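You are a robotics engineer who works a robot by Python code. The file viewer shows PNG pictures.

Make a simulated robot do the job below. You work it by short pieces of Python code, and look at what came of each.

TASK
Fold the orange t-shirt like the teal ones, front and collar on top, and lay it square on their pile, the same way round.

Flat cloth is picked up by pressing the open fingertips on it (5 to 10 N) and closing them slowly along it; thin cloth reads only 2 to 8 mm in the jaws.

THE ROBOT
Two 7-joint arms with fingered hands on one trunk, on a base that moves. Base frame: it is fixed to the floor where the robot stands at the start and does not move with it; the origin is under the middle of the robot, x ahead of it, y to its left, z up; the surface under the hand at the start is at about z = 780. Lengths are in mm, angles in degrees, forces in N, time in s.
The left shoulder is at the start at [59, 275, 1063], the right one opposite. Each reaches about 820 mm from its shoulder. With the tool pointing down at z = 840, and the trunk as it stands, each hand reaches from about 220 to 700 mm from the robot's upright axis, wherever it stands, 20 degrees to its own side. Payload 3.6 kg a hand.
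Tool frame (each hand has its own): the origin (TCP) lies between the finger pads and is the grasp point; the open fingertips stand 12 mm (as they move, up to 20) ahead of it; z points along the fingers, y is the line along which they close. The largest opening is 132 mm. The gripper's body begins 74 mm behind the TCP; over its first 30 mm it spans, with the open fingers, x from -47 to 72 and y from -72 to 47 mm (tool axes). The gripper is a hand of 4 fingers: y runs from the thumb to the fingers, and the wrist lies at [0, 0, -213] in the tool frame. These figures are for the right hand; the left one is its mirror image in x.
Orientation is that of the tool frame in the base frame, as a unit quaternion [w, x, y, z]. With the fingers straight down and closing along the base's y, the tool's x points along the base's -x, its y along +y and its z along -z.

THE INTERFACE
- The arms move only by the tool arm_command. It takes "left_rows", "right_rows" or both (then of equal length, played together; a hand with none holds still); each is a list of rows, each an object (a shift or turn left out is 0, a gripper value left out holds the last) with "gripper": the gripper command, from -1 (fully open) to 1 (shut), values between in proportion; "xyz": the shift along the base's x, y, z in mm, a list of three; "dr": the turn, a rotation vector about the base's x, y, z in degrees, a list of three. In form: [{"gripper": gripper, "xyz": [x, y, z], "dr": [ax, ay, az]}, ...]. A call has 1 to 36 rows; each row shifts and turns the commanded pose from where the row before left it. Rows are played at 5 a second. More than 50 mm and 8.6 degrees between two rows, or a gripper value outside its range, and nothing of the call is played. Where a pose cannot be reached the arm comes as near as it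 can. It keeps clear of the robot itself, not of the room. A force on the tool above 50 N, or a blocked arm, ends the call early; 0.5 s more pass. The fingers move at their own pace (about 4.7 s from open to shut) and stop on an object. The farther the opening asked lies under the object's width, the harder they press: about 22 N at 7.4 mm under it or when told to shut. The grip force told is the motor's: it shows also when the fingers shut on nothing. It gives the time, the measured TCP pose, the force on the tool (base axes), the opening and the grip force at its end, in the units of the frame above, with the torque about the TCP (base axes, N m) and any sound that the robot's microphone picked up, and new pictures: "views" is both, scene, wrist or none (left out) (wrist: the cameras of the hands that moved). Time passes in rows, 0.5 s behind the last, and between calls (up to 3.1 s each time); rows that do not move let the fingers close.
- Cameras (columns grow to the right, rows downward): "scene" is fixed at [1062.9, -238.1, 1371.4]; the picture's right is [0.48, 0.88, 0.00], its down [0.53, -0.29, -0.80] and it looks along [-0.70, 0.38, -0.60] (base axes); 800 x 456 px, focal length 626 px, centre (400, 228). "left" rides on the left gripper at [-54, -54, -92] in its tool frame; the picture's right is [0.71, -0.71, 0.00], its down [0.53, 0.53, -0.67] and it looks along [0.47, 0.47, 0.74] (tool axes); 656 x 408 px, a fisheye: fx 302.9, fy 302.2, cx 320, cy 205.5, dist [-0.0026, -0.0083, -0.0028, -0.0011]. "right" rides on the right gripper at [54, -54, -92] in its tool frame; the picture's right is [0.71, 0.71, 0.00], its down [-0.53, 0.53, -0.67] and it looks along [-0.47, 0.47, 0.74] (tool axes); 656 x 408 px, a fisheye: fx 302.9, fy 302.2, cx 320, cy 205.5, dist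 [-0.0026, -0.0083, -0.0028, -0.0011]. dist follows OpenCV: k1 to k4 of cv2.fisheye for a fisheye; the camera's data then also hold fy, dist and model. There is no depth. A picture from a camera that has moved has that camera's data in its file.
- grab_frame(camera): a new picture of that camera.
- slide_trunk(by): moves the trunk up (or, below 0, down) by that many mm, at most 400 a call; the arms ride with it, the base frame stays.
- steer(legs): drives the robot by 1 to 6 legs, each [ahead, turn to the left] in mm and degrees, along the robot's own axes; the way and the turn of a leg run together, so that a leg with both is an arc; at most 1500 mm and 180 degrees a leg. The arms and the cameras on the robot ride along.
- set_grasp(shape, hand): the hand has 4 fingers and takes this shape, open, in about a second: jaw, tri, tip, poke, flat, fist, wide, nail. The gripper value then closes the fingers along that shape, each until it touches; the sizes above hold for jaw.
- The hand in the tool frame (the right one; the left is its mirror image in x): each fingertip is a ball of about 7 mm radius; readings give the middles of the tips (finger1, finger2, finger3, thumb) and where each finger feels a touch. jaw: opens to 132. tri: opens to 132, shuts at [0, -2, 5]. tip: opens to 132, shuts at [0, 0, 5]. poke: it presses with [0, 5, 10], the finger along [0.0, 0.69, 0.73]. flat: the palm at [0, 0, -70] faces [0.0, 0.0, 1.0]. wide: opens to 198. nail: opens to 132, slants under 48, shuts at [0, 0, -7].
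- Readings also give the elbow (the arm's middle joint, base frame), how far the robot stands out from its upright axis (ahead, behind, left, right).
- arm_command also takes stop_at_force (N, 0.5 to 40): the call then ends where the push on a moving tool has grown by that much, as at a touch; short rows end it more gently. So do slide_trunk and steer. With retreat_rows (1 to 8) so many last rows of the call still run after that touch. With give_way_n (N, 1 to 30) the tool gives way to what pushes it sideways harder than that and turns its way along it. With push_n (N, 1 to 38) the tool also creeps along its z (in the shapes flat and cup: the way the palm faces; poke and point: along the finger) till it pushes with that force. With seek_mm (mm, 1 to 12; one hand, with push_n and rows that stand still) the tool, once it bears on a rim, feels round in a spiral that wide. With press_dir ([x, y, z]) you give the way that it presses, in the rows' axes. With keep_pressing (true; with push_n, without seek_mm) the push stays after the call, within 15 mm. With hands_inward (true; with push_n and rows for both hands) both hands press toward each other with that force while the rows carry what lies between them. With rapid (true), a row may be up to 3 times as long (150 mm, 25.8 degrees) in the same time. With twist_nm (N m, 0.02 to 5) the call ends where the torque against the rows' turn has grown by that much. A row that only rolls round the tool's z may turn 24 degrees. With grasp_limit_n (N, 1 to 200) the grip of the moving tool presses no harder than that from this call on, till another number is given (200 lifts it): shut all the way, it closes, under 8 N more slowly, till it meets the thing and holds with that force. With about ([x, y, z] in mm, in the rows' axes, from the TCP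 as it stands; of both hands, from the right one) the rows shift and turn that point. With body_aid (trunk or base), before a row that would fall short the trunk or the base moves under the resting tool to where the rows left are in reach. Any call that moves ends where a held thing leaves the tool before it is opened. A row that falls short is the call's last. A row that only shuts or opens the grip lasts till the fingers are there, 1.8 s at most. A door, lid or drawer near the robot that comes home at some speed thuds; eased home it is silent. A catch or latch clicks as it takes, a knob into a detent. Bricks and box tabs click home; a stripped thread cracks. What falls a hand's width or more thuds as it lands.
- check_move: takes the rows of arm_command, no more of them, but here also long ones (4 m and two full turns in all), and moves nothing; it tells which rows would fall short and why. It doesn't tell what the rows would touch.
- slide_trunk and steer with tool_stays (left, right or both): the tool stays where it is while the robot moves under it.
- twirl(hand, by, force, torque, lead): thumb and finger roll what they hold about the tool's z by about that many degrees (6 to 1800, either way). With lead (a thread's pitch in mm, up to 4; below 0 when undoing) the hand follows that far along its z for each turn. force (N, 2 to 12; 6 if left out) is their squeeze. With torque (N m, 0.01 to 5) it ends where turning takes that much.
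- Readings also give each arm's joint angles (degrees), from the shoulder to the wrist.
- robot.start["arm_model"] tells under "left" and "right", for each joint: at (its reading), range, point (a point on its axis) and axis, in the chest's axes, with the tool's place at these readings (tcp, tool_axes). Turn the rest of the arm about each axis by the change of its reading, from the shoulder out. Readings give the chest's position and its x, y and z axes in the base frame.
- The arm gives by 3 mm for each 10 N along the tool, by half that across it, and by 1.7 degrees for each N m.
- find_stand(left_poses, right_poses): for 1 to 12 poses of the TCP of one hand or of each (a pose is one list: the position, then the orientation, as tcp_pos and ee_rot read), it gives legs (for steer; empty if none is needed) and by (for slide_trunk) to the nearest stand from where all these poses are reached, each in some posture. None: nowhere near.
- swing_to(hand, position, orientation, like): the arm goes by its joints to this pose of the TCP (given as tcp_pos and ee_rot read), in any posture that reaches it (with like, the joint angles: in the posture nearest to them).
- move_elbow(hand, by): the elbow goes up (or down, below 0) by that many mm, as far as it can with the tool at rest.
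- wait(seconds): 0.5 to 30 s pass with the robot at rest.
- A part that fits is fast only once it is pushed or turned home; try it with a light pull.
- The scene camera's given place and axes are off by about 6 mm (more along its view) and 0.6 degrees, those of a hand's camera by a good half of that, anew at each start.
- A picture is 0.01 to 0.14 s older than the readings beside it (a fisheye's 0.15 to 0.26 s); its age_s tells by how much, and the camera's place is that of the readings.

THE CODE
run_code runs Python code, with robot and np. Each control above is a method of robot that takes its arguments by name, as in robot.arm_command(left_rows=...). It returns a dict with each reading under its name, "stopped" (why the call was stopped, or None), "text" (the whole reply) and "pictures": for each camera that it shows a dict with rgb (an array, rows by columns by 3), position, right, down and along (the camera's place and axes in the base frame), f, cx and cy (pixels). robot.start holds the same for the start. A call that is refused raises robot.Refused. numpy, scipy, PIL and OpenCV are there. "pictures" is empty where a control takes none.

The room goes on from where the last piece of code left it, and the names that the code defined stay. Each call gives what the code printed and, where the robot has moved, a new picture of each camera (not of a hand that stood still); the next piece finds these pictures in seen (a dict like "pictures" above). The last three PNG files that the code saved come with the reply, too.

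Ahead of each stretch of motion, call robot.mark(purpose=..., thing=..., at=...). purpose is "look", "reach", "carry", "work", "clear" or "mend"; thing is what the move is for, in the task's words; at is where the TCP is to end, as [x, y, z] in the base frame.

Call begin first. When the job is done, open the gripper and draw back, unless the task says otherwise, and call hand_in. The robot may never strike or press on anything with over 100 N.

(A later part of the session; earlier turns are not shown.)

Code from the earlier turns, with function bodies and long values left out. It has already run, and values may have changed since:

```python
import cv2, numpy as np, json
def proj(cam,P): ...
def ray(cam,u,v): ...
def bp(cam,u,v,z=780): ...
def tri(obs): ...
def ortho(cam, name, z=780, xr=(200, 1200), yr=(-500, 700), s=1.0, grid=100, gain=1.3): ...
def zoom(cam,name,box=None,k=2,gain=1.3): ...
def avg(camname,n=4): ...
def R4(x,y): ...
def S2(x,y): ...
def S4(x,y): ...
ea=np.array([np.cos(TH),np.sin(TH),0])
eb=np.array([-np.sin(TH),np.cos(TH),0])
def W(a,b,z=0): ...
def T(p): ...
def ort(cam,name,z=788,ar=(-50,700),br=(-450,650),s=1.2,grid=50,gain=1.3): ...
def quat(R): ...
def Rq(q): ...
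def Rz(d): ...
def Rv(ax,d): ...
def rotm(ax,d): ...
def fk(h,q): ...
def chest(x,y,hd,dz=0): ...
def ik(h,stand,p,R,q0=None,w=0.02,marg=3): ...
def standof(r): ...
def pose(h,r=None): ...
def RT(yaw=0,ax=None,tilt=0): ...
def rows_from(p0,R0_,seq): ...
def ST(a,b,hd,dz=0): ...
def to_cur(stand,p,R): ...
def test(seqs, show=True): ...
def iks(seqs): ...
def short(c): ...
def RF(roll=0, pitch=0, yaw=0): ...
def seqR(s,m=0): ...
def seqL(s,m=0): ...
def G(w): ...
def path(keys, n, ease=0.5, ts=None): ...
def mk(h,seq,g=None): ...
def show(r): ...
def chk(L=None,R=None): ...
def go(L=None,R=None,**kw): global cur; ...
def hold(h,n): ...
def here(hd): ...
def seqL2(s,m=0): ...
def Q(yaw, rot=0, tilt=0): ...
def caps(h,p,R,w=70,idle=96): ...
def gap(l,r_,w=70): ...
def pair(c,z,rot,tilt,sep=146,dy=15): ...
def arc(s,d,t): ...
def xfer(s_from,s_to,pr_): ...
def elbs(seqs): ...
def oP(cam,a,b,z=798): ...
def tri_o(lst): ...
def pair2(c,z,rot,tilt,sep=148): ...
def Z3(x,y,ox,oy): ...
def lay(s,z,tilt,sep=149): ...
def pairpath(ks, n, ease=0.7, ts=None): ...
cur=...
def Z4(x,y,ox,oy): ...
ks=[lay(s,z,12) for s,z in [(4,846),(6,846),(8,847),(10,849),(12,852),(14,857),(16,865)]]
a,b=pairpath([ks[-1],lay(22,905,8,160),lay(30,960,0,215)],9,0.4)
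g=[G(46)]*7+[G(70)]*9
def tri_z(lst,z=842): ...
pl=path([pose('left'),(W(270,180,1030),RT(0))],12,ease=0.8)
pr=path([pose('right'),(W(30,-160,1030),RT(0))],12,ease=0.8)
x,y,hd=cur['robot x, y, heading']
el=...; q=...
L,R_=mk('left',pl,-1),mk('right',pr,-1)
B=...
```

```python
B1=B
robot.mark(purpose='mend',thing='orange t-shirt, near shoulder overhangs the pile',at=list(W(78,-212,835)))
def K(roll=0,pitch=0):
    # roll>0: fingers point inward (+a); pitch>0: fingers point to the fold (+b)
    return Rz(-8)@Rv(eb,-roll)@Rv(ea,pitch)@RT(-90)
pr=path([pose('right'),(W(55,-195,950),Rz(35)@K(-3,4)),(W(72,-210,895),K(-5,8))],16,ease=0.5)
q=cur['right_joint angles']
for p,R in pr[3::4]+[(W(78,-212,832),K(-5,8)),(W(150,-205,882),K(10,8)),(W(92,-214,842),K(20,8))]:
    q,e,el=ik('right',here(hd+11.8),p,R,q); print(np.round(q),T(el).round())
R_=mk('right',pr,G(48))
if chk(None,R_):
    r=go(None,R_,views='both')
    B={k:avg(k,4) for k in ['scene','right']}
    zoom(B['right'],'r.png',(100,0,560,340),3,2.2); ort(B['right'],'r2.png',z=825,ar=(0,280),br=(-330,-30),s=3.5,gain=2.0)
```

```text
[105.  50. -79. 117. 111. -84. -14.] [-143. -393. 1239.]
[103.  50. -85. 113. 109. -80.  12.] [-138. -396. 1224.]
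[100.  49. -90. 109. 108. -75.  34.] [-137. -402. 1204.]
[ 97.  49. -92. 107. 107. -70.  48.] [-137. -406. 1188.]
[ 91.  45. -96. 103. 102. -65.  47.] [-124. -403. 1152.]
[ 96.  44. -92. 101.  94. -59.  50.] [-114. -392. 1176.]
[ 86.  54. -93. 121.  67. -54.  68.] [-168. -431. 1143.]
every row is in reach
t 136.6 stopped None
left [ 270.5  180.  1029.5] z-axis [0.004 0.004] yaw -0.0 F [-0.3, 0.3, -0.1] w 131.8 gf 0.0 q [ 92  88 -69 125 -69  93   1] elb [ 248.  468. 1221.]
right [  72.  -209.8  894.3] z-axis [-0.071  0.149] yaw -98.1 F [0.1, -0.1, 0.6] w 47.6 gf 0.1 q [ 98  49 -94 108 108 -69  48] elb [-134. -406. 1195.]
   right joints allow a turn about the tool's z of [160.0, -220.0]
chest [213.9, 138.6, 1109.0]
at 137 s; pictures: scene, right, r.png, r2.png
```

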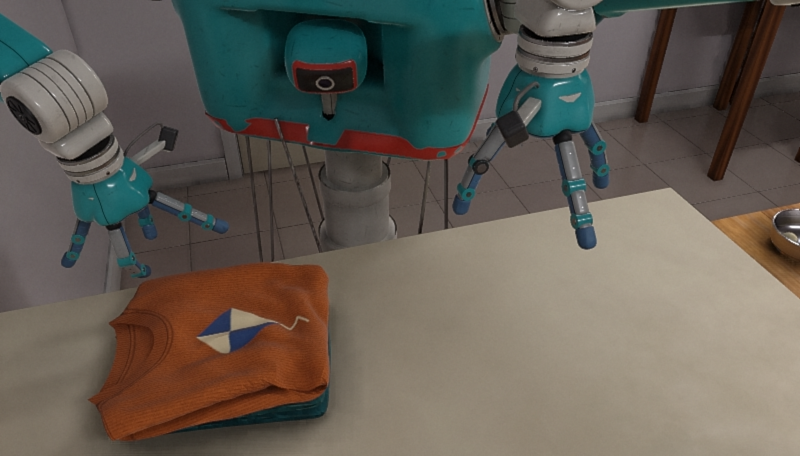

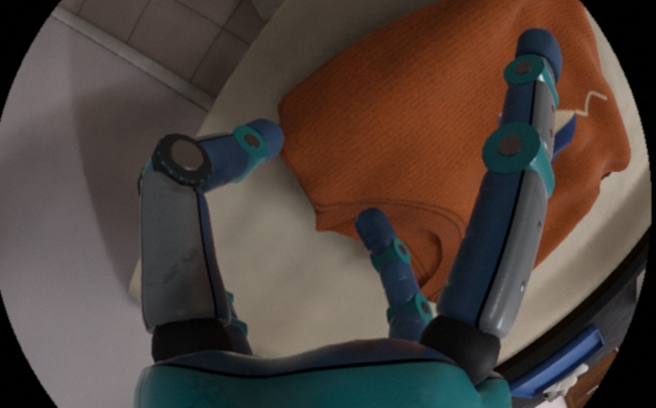

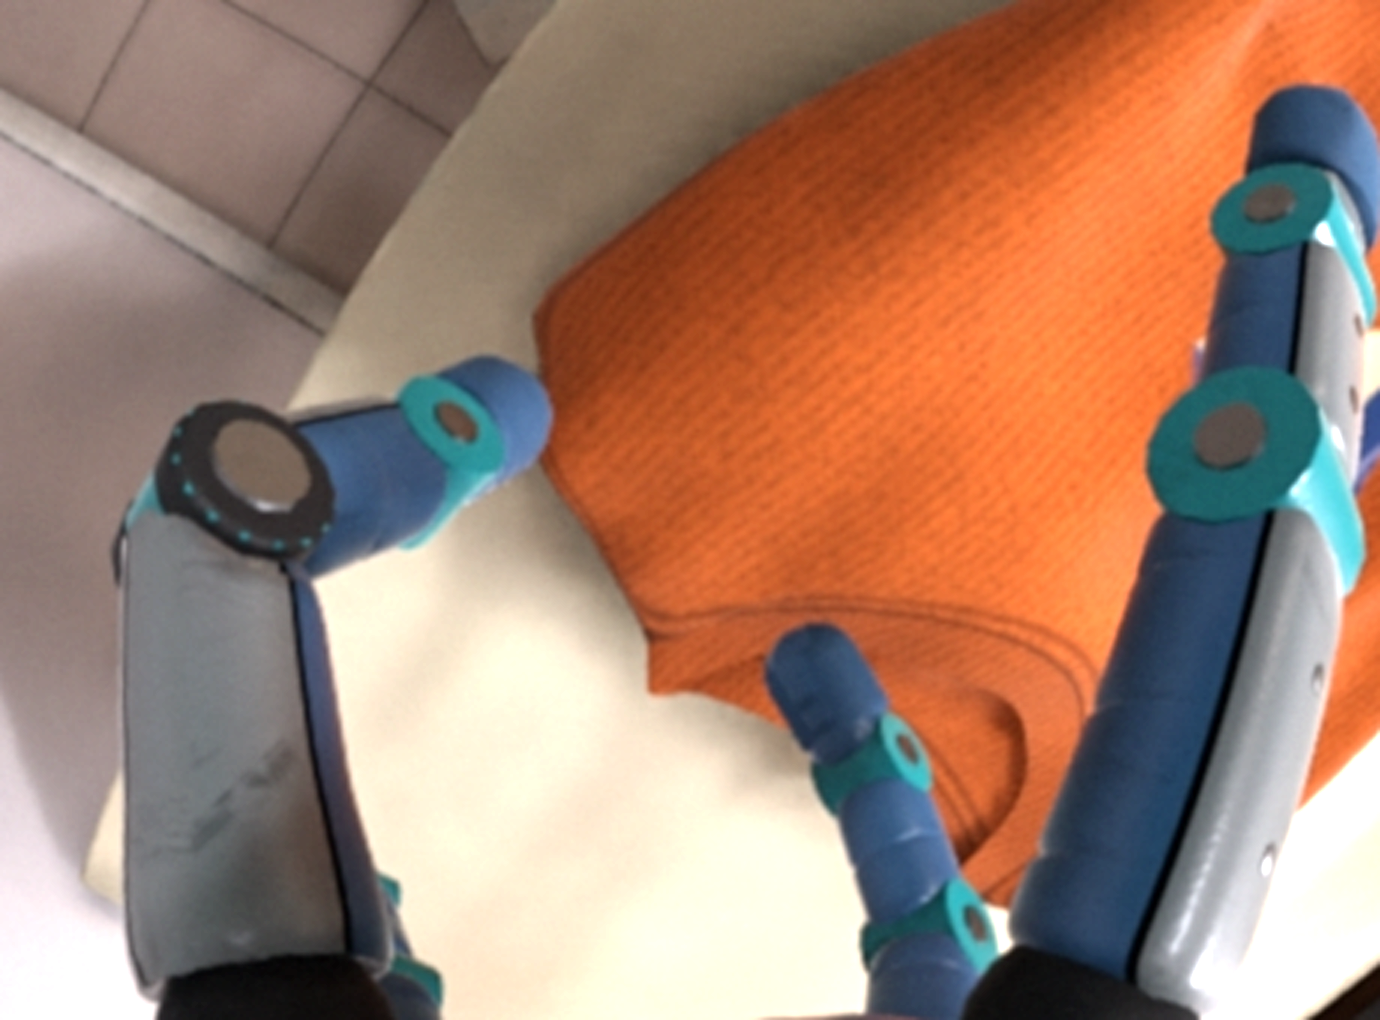

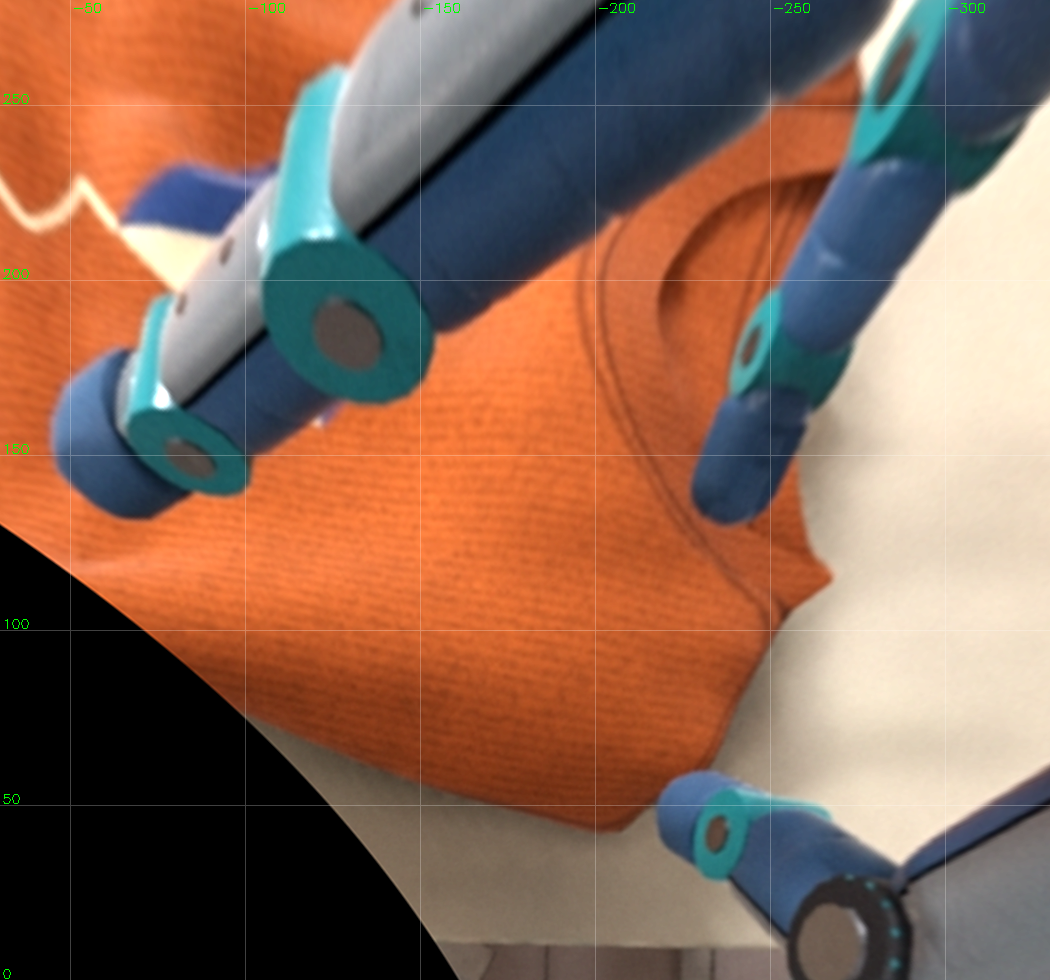

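```python
c=B['right']; c1=B1['right']
print('floor line',[T(bp(c,*Z3(x,y,100,0),0)).round() for x,y in [(10,95),(340,292)]],'top',[T(bp(c,*Z3(x,y,100,0),100)).round() for x,y in [(0,130),(325,333)]])
for nm,a,b in [('corner',Z3(535,315,100,0),Z3(528,96,100,0)),('neck seam',Z3(650,638,100,0),Z3(305,162,100,0)),('neck pt',Z3(650,692,100,0),Z3(262,160,100,0)),('kite near',Z3(1196,345,100,0),Z3(512,472,100,0))]:
    p,e=tri([(c,*a),(c1,*b)]); print(nm,T(p).round(),np.round(e,1))
p,e=tri([(c,*Z3(650,692,100,0)),(B['scene'],108,323)]); print('neck pt w scene',T(p).round(),np.round(e,1))
p,e=tri([(c,*Z3(650,638,100,0)),(B['scene'],122,313.5)]); print('neck seam w scene',T(p).round(),np.round(e,1))
print(cur['stands out'])
zoom(B['scene'],'s.png',(80,250,220,360),8,2.0)
```

```text
floor line [array([-649., -509.,    0.]), array([-118., -517.,    0.])] top [array([-574., -516.,  100.]), array([ -95., -528.,  100.])]
corner [  43. -210.  809.] [1.2 1.2]
neck seam [ 104. -254.  826.] [0.6 0.6]
neck pt [ 114. -267.  825.] [0.7 0.7]
kite near [ 130. -131.  865.] [0.4 0.4]
neck pt w scene [ 113. -269.  829.] [3.1 3.1]
neck seam w scene [ 103. -254.  831.] [2.1 2.1]
[480.0, 260.0, 610.0, 470.0]
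at 137 s; pictures: s.png
```

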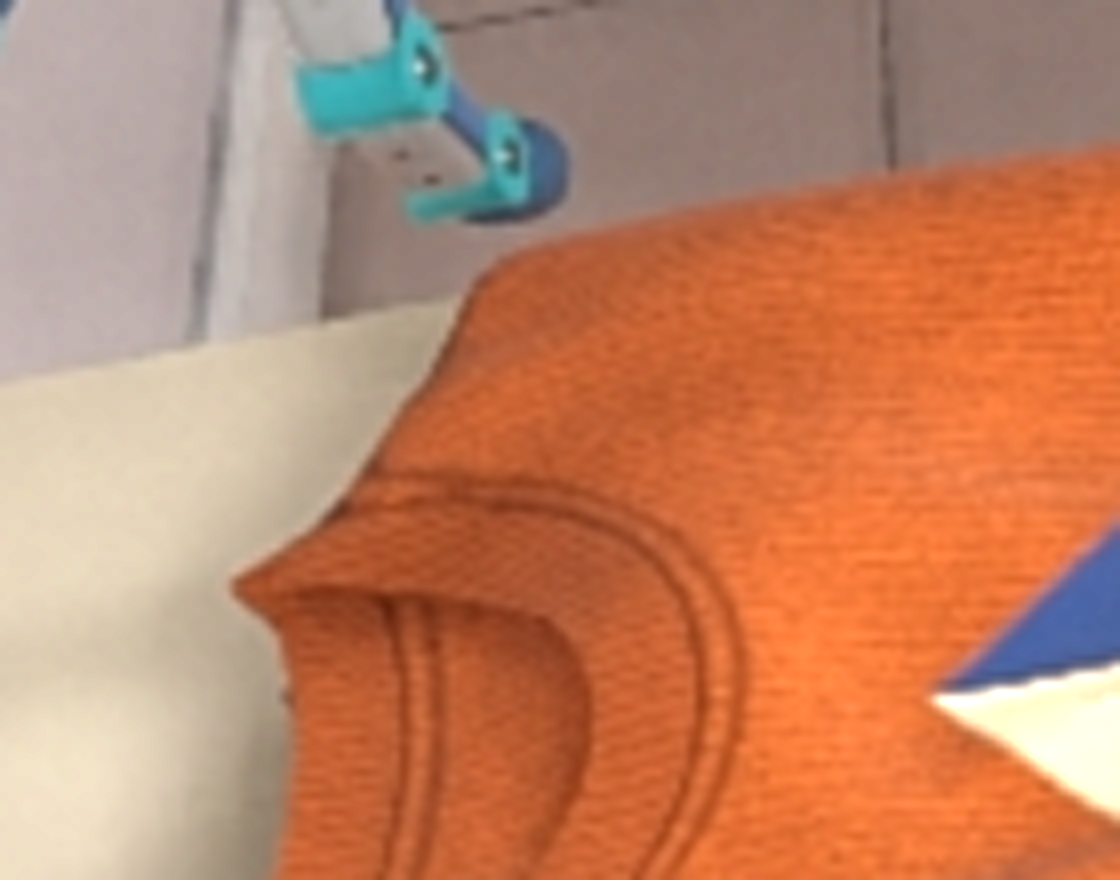

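```python
def K(roll=0,pitch=0,yaw=-17): return Rz(yaw)@Rv(eb,-roll)@Rv(ea,pitch)@RT(-90)
pr=path([pose('right'),(W(87,-228,850),K(-2,11))],6,ease=0.6)
R_=mk('right',pr,G(40))
if chk(None,R_):
    r=go(None,R_)
    r=go(None,[{'xyz':[0,0,-3.0]}]*9,stop_at_force=2,views='wrist'); print(r['right_fingertips'],r['right_moment'])
    B={k:avg(k,3) for k in ['scene','right']}
    zoom(B['right'],'r.png',(130,0,530,330),3,2.2); zoom(B['scene'],'s.png',(40,210,240,380),6,2.0)
```

```text
every row is in reach
t 138.2 stopped None
left [ 270.5  180.  1029.6] z-axis [0.004 0.004] yaw -0.0 F [-0.2, 0.6, -0.2] w 131.8 gf 0.0 q [ 92  88 -69 125 -69  93   1] elb [ 248.  468. 1221.]
right [  87.1 -228.   850. ] z-axis [0.024 0.196] yaw -107.1 F [-0.2, -0.1, 0.5] w 40.6 gf 0.1 q [ 92  50 -95 106 102 -60  53] elb [-144. -418. 1166.]
   right joints allow a turn about the tool's z of [160.0, -220.0]
chest [213.9, 138.5, 1109.0]
t 139.8 stopped stopped in row 6 (right hand): the force on the tool changed by as much as was asked; the commanded pose now lies on the row's line, as far along as the tool got
left [ 270.3  180.1 1029.6] z-axis [0.004 0.004] yaw -0.0 F [-0.1, 0.3, 0.1] w 131.8 gf 0.0 q [ 92  88 -69 125 -69  93   1] elb [ 248.  468. 1221.]
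right [  87.2 -228.3  840.1] z-axis [0.025 0.195] yaw -107.0 F [0.3, -0.2, 1.7] w 40.2 gf 0.0 q [ 91  50 -96 105 101 -60  53] elb [-142. -418. 1159.]
   right joints allow a turn about the tool's z of [160.0, -220.0]
   stopped in row 6 (right hand) the force on the tool changed by as much as was asked; the commanded pose now lies on the row's line, as far along as the tool got
chest [213.8, 138.7, 1109.0]
[[89.6, -0.5, -4.1], [0.2, 25.7, 5.0], [-95.9, 0.2, -9.3], [0.6, -26.5, 4.9]] [0.02, 0.01, 0.01]
at 140 s; pictures: scene, right, r.png, s.png
```

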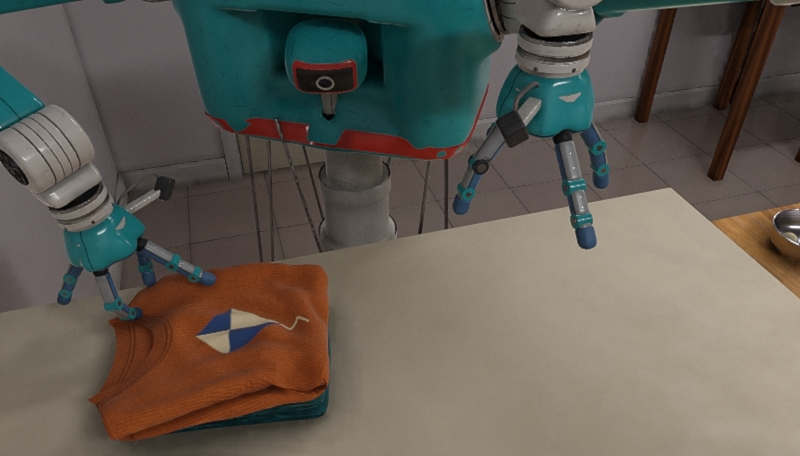

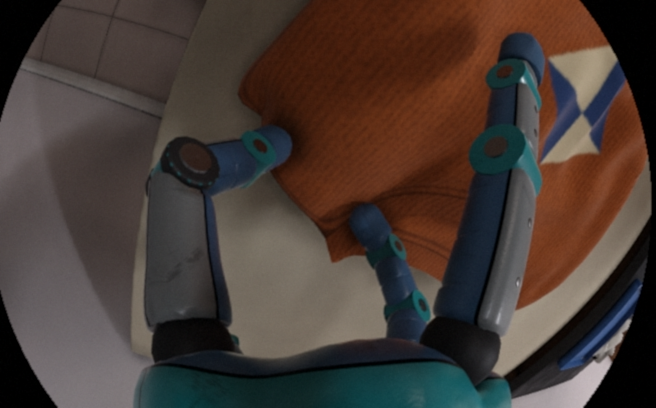

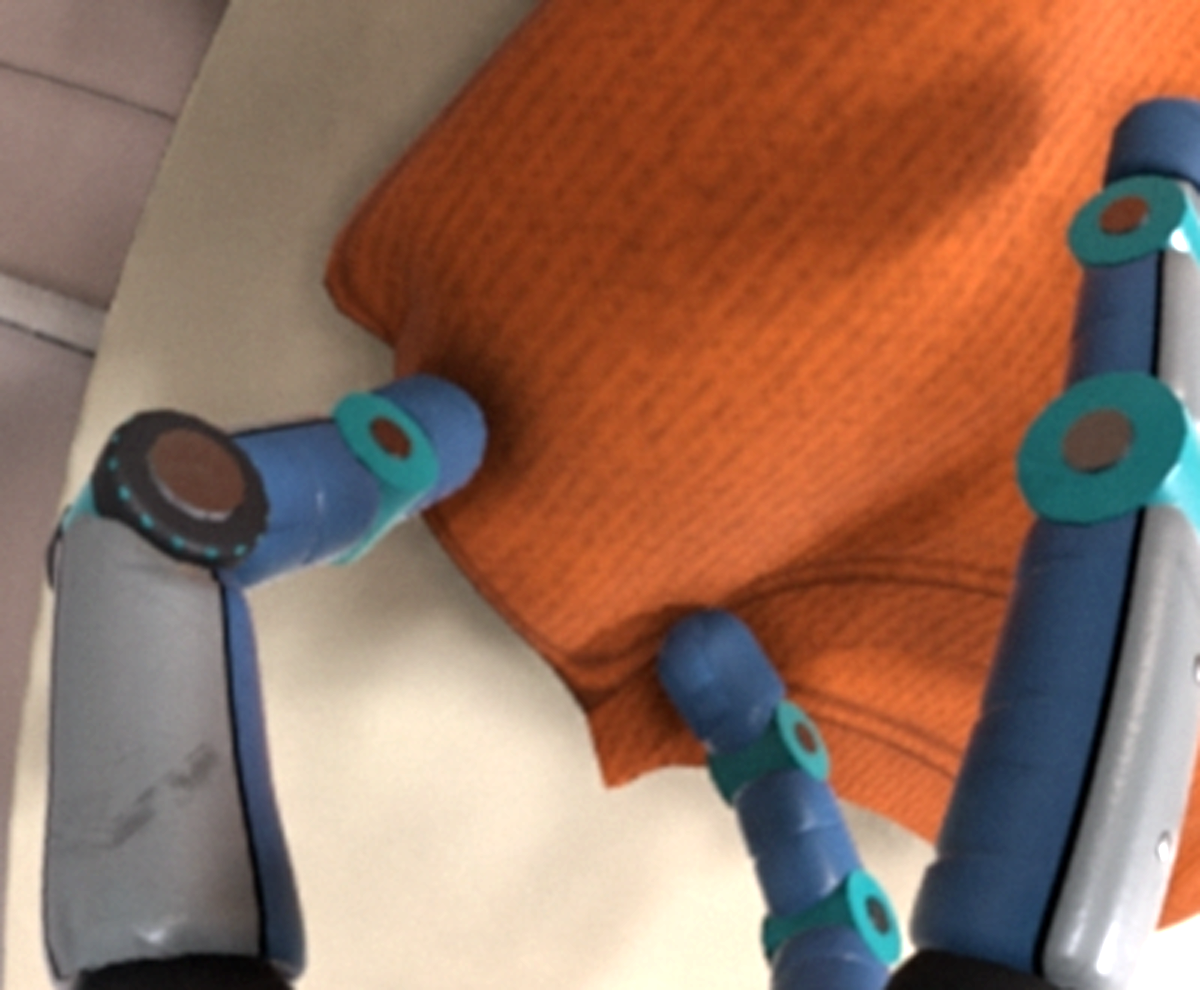

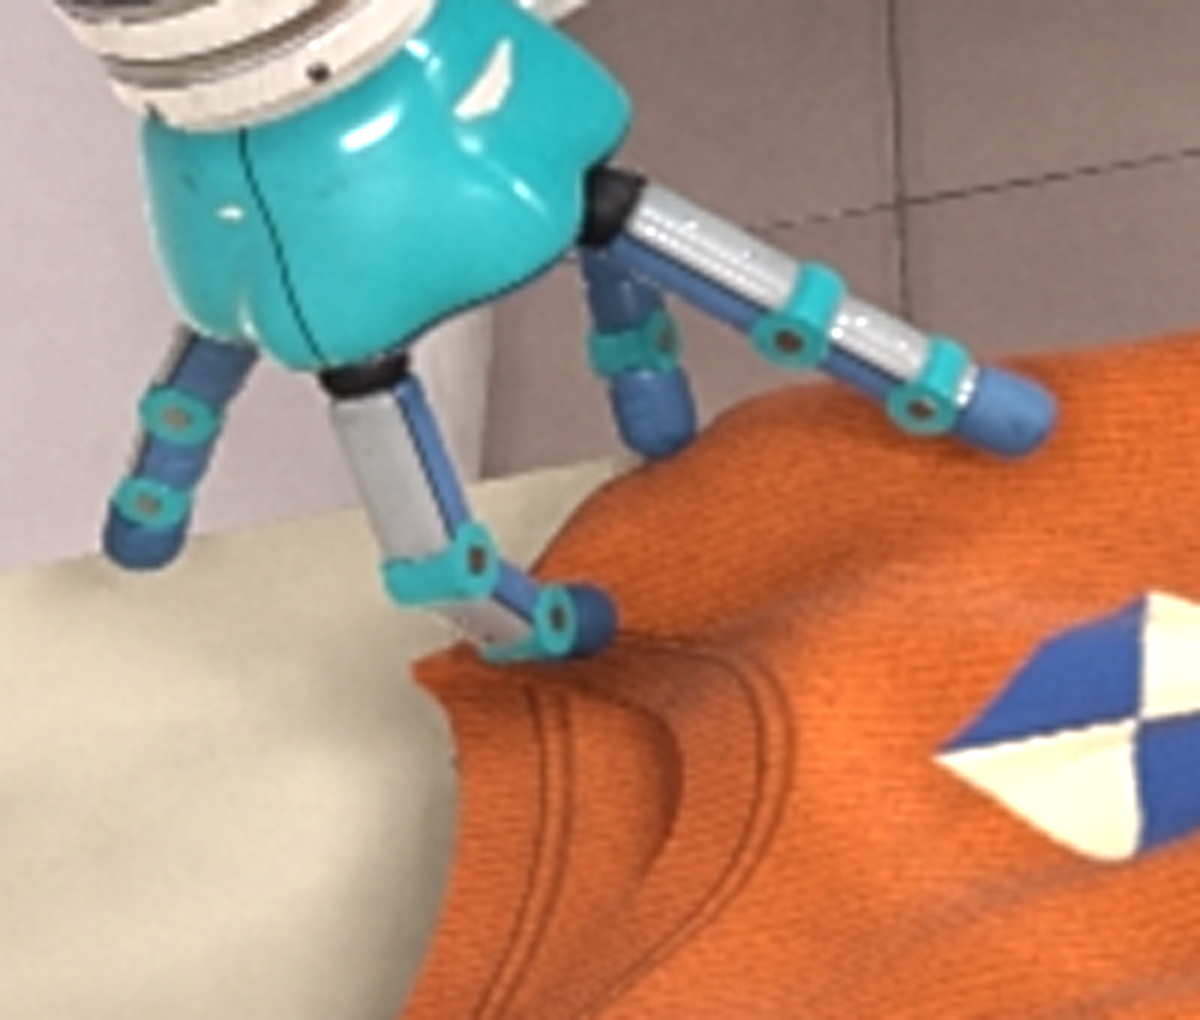

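```python
dirn=Rz(-17)@ea
d=[float(x) for x in 1.1*dirn]
rows=[{'gripper':G(w),'xyz':d} for w in [36,32,28,24,20,16,13]]+[{'gripper':1.0},{'gripper':1.0},{'gripper':1.0}]
r=go(None,rows,push_n=3.5,views='wrist'); print(r['right_fingertips'])
B={k:avg(k,3) for k in ['scene','right']}
zoom(B['right'],'r.png',(130,0,530,330),3,2.2); zoom(B['scene'],'s.png',(40,210,240,380),6,2.0)
```

```text
t 142.5 stopped None
left [ 270.1  180.1 1029.7] z-axis [0.004 0.004] yaw -0.0 F [0.0, 0.3, 0.2] w 131.8 gf 0.0 q [ 92  88 -69 125 -69  93   1] elb [ 248.  468. 1221.]
right [  94.5 -229.   836.6] z-axis [0.024 0.196] yaw -107.1 F [-0.6, 0.5, 2.2] w 9.4 gf 21.1 q [ 90  48 -96 103 101 -60  52] elb [-137. -416. 1155.]
   left_mean force [-0.11, 0.36, -0.08]
   right_mean force [-1.31, 0.49, 3.43]
   right joints allow a turn about the tool's z of [160.0, -220.0]
chest [213.7, 138.8, 1109.0]
[[77.8, 0.6, 3.2], [0.3, 6.7, 2.2], [-79.0, 0.3, 2.9], [-0.8, -5.9, 3.3]]
at 143 s; pictures: scene, right, r.png, s.png
```

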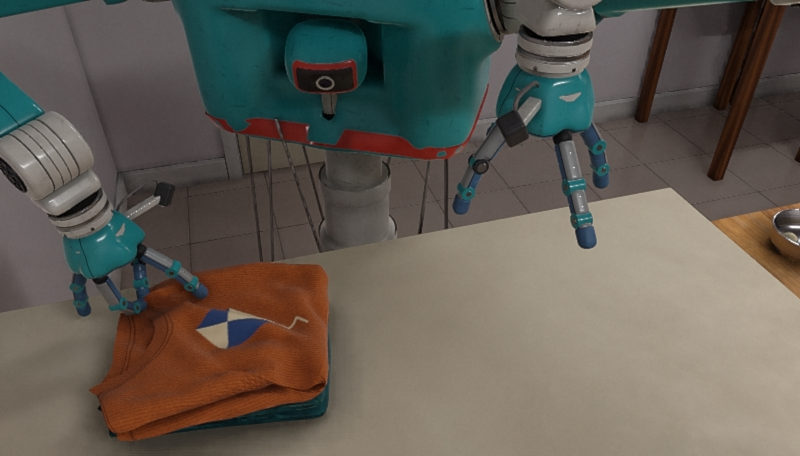

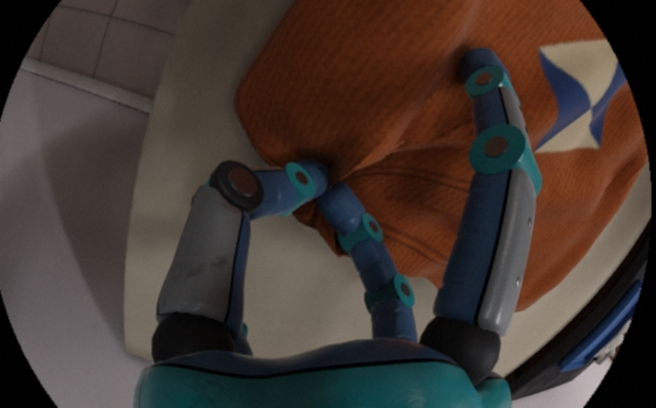

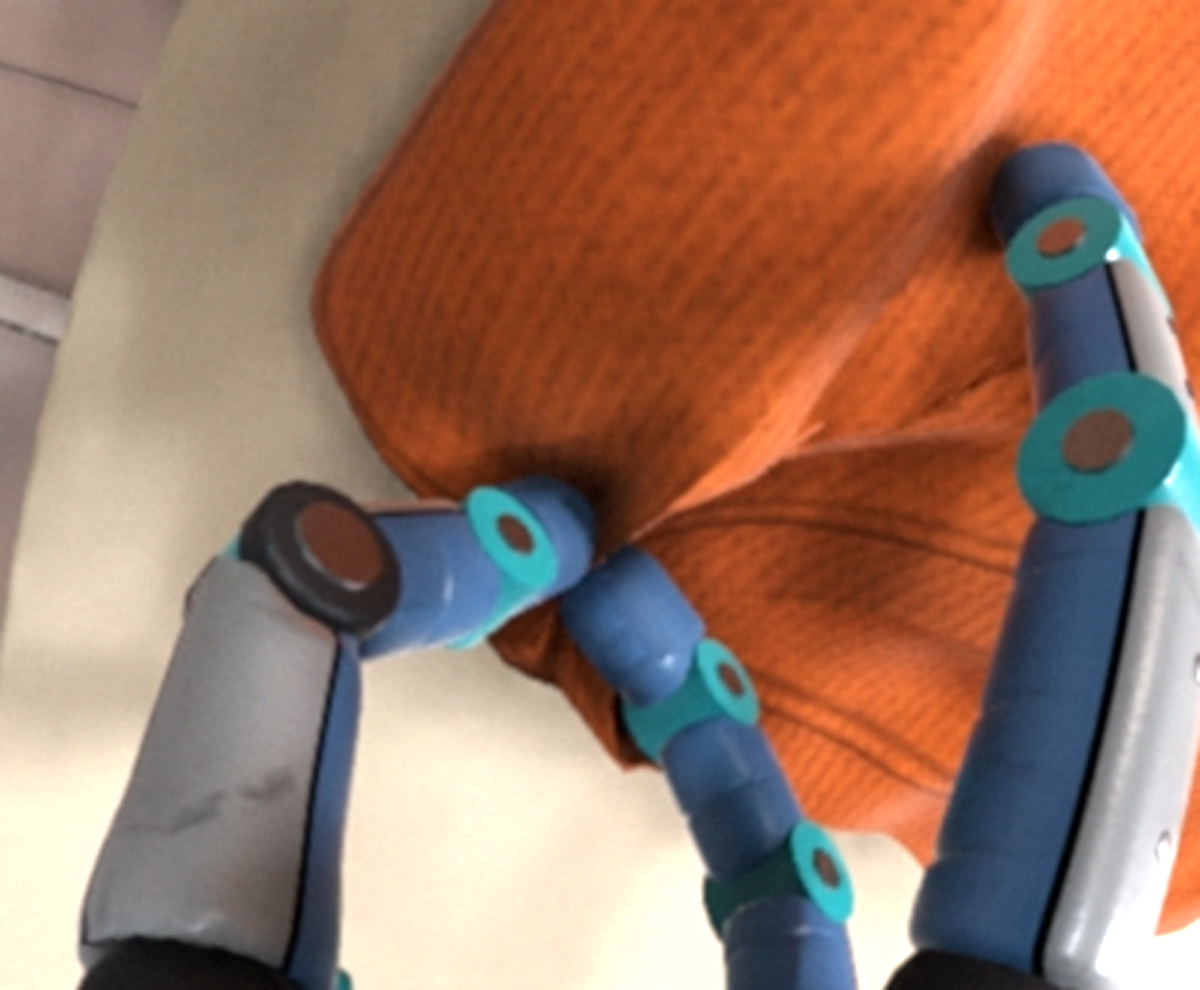

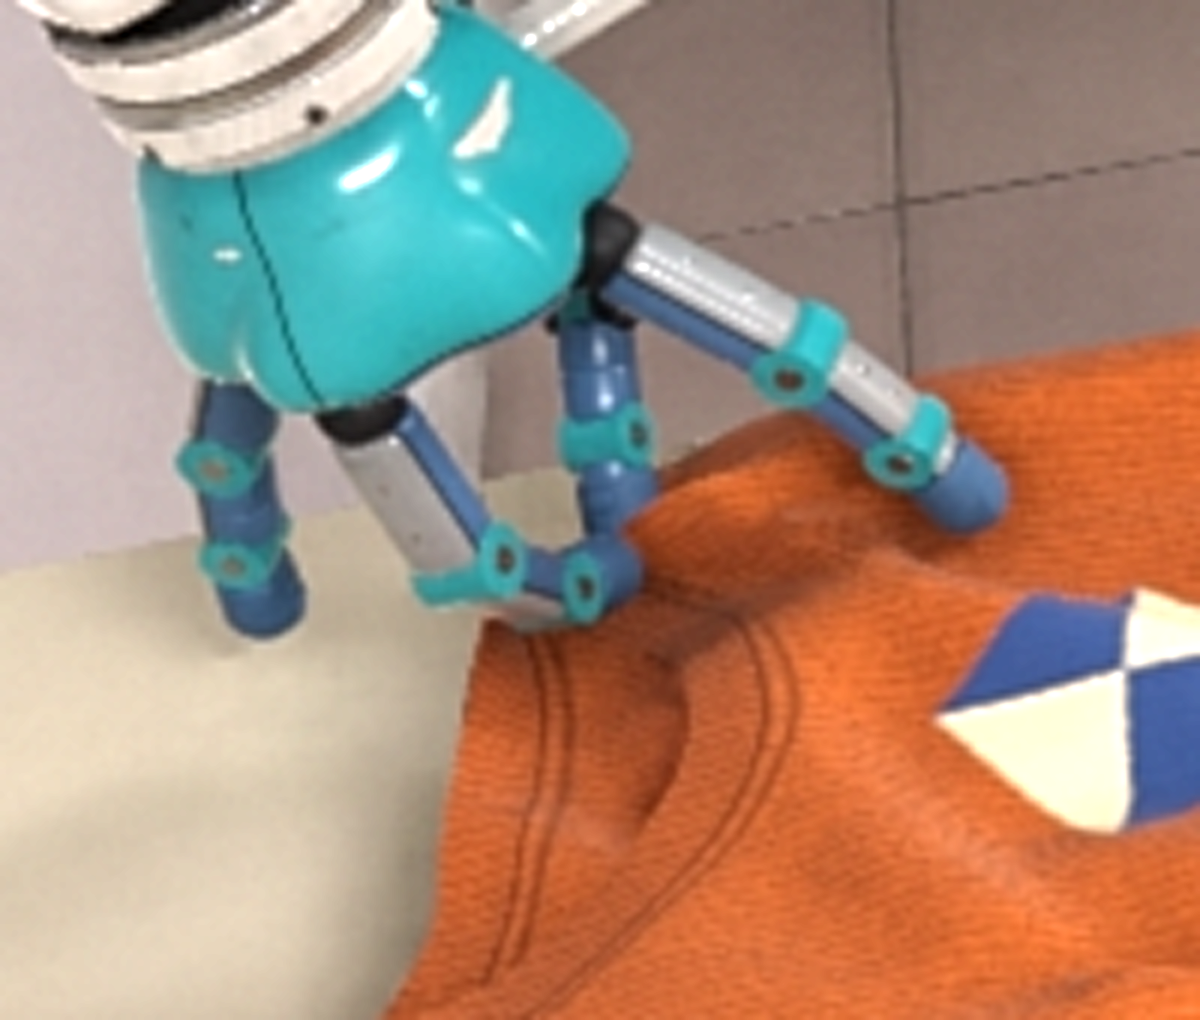

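```python
pr=path([pose('right'),(W(100,-228,855),K(0,11)),(W(150,-219,896),K(8,11,-12))],12,ease=0.8)
R_=mk('right',pr)
if chk(None,R_):
    r=go(None,R_,views='both')
    B={k:avg(k,3) for k in ['scene','right']}
    zoom(B['right'],'r.png',(130,0,560,330),3,2.2); zoom(B['scene'],'s.png',(40,180,360,456),4,2.0); ort(B['right'],'r2.png',z=828,ar=(0,280),br=(-330,-30),s=3.5,gain=2.0)
```

```text
every row is in reach
t 145.9 stopped None
left [ 270.2  179.9 1029.6] z-axis [0.004 0.004] yaw -0.0 F [-0.1, 0.6, 0.2] w 131.8 gf 0.0 q [ 92  88 -69 125 -69  93   1] elb [ 248.  468. 1221.]
right [ 150.4 -219.3  894.7] z-axis [0.176 0.162] yaw -101.7 F [0.2, -0.6, 0.0] w 9.4 gf 22.2 q [ 95  46 -91 100  99 -60  49] elb [-123. -403. 1179.]
   right joints allow a turn about the tool's z of [160.0, -220.0]
chest [213.8, 138.5, 1109.0]
at 146 s; pictures: scene, right, r.png, s.png, r2.png
```

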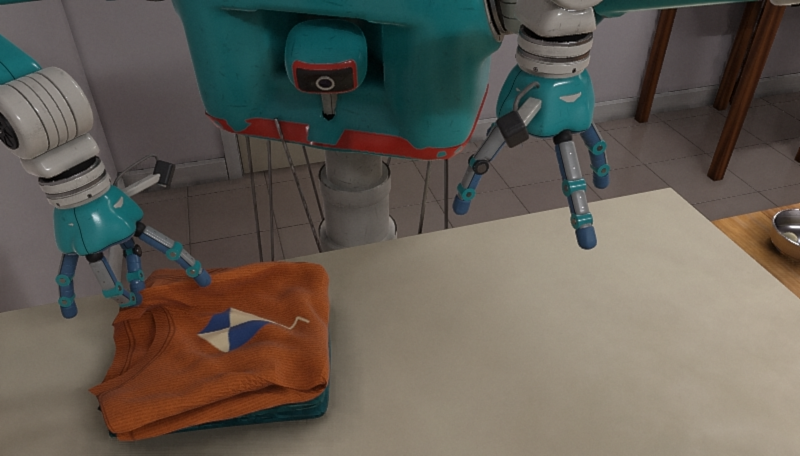

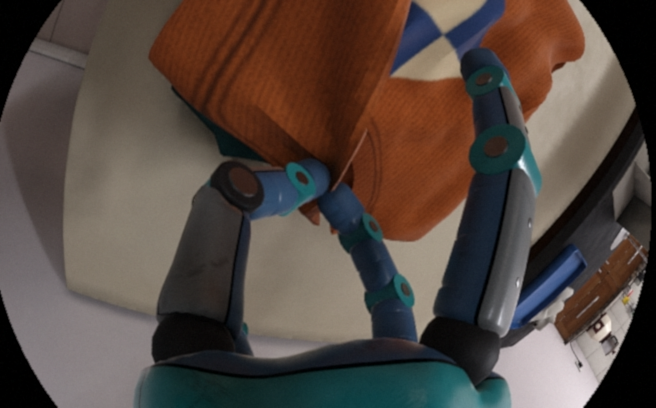

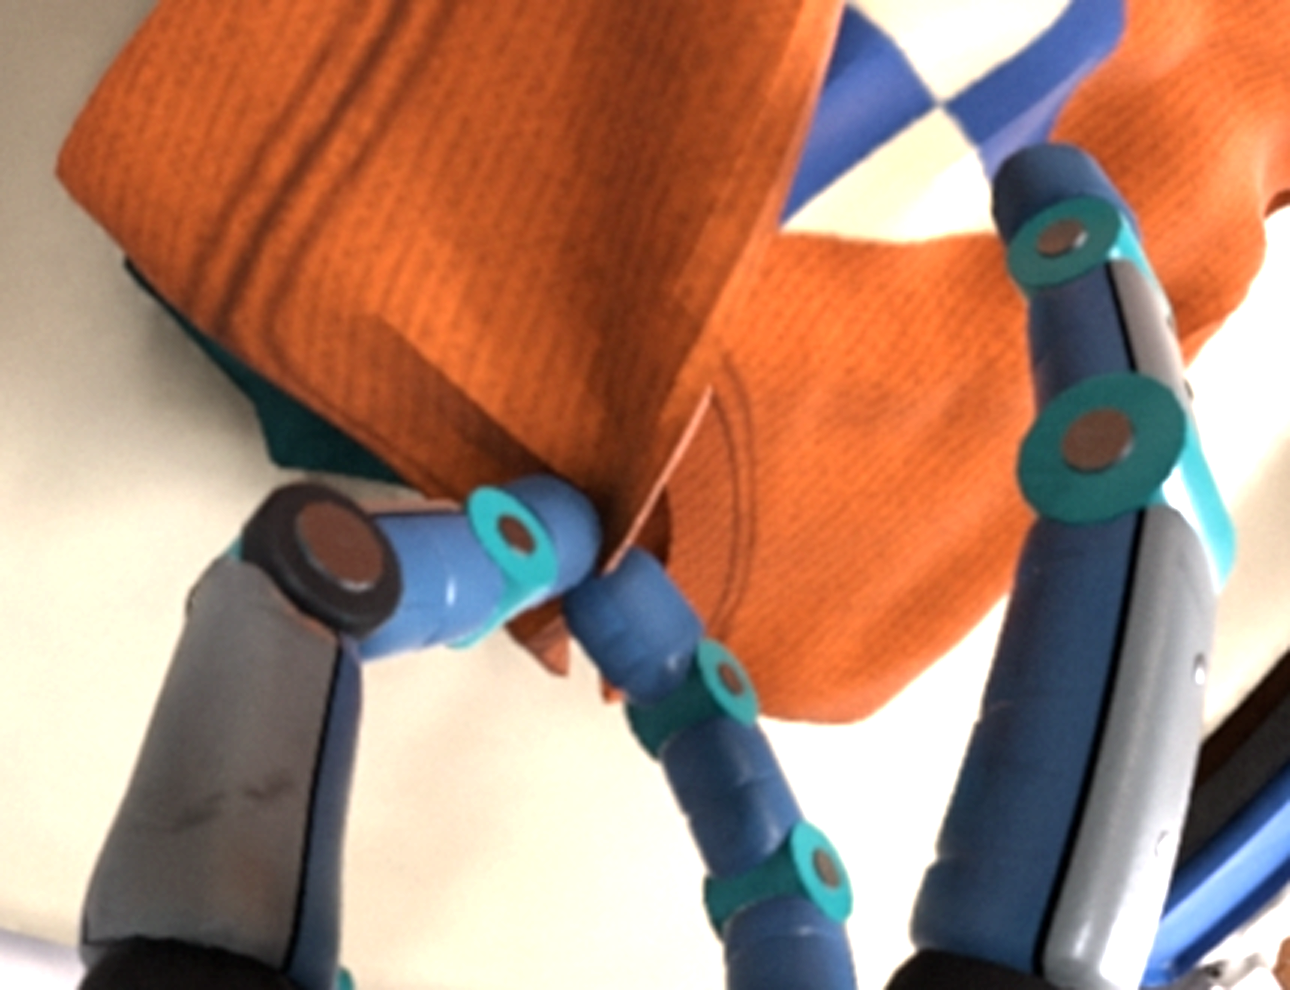

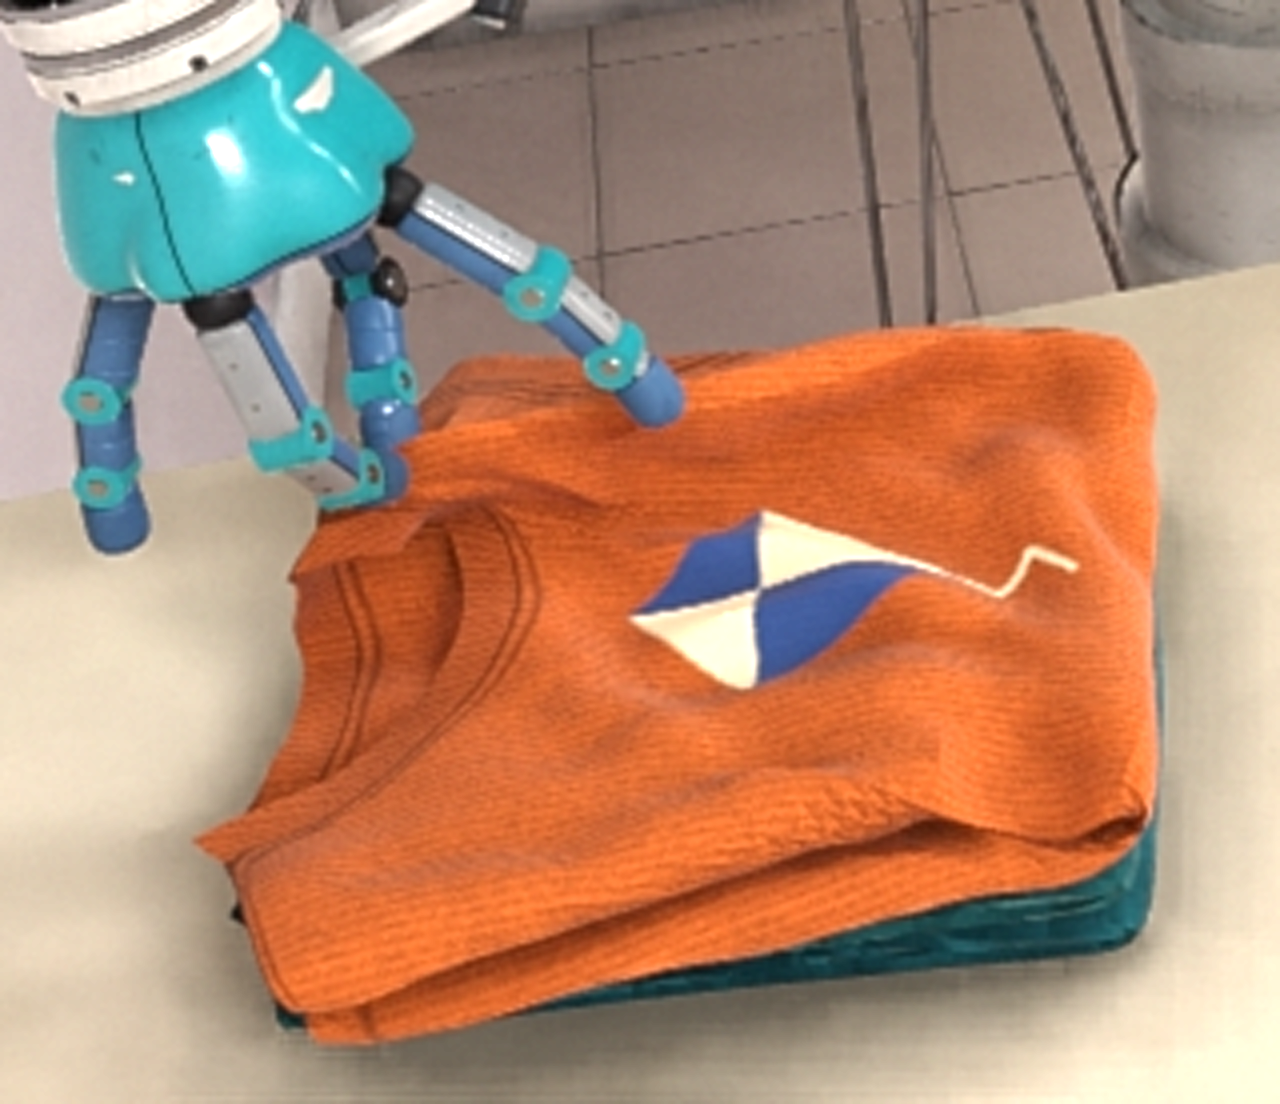

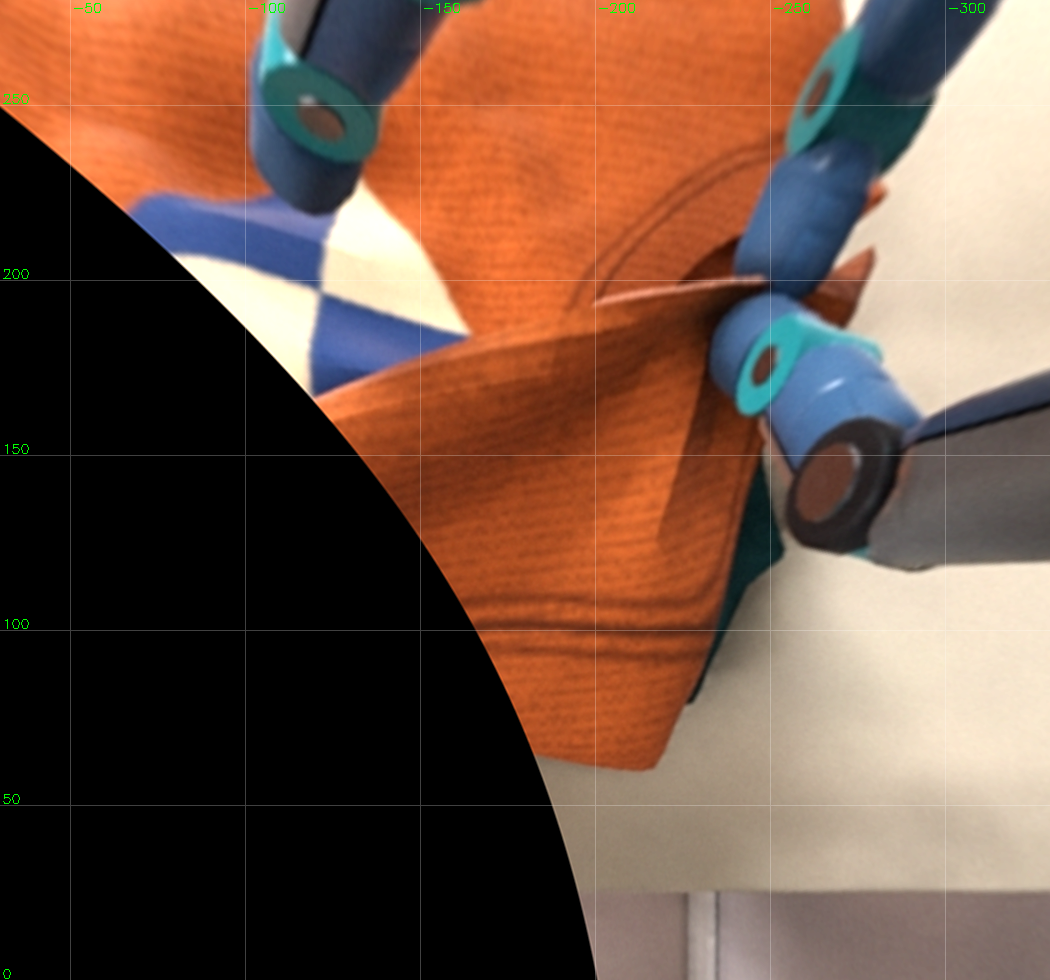

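```python
pr=path([pose('right'),(W(180,-206,916),K(10,11,-14)),(W(178,-210,893),K(12,11,-14)),(W(160,-217,876),K(13,11,-12))],14,ease=0.6)
R_=mk('right',pr)
if chk(None,R_):
    r=go(None,R_,views='both')
    B={k:avg(k,3) for k in ['scene','right']}
    zoom(B['right'],'r.png',(130,0,560,330),3,2.2); zoom(B['scene'],'s.png',(40,180,360,456),4,2.0); ort(B['right'],'r2.png',z=830,ar=(0,280),br=(-330,-30),s=3.5,gain=2.0)
```

```text
every row is in reach
t 149.1 stopped None
left [ 270.4  180.  1029.5] z-axis [0.004 0.004] yaw -0.0 F [-0.1, 0.4, 0.0] w 131.8 gf 0.2 q [ 92  88 -69 125 -69  93   1] elb [ 248.  467. 1222.]
right [ 160.4 -217.   875.9] z-axis [0.257 0.136] yaw -102.3 F [0.4, -0.7, 0.4] w 9.4 gf 22.2 q [ 94  45 -93 102  91 -55  54] elb [-120. -402. 1172.]
   right joints allow a turn about the tool's z of [120.0, -220.0]
chest [213.8, 138.6, 1109.8]
at 149 s; pictures: scene, right, r.png, s.png, r2.png
```

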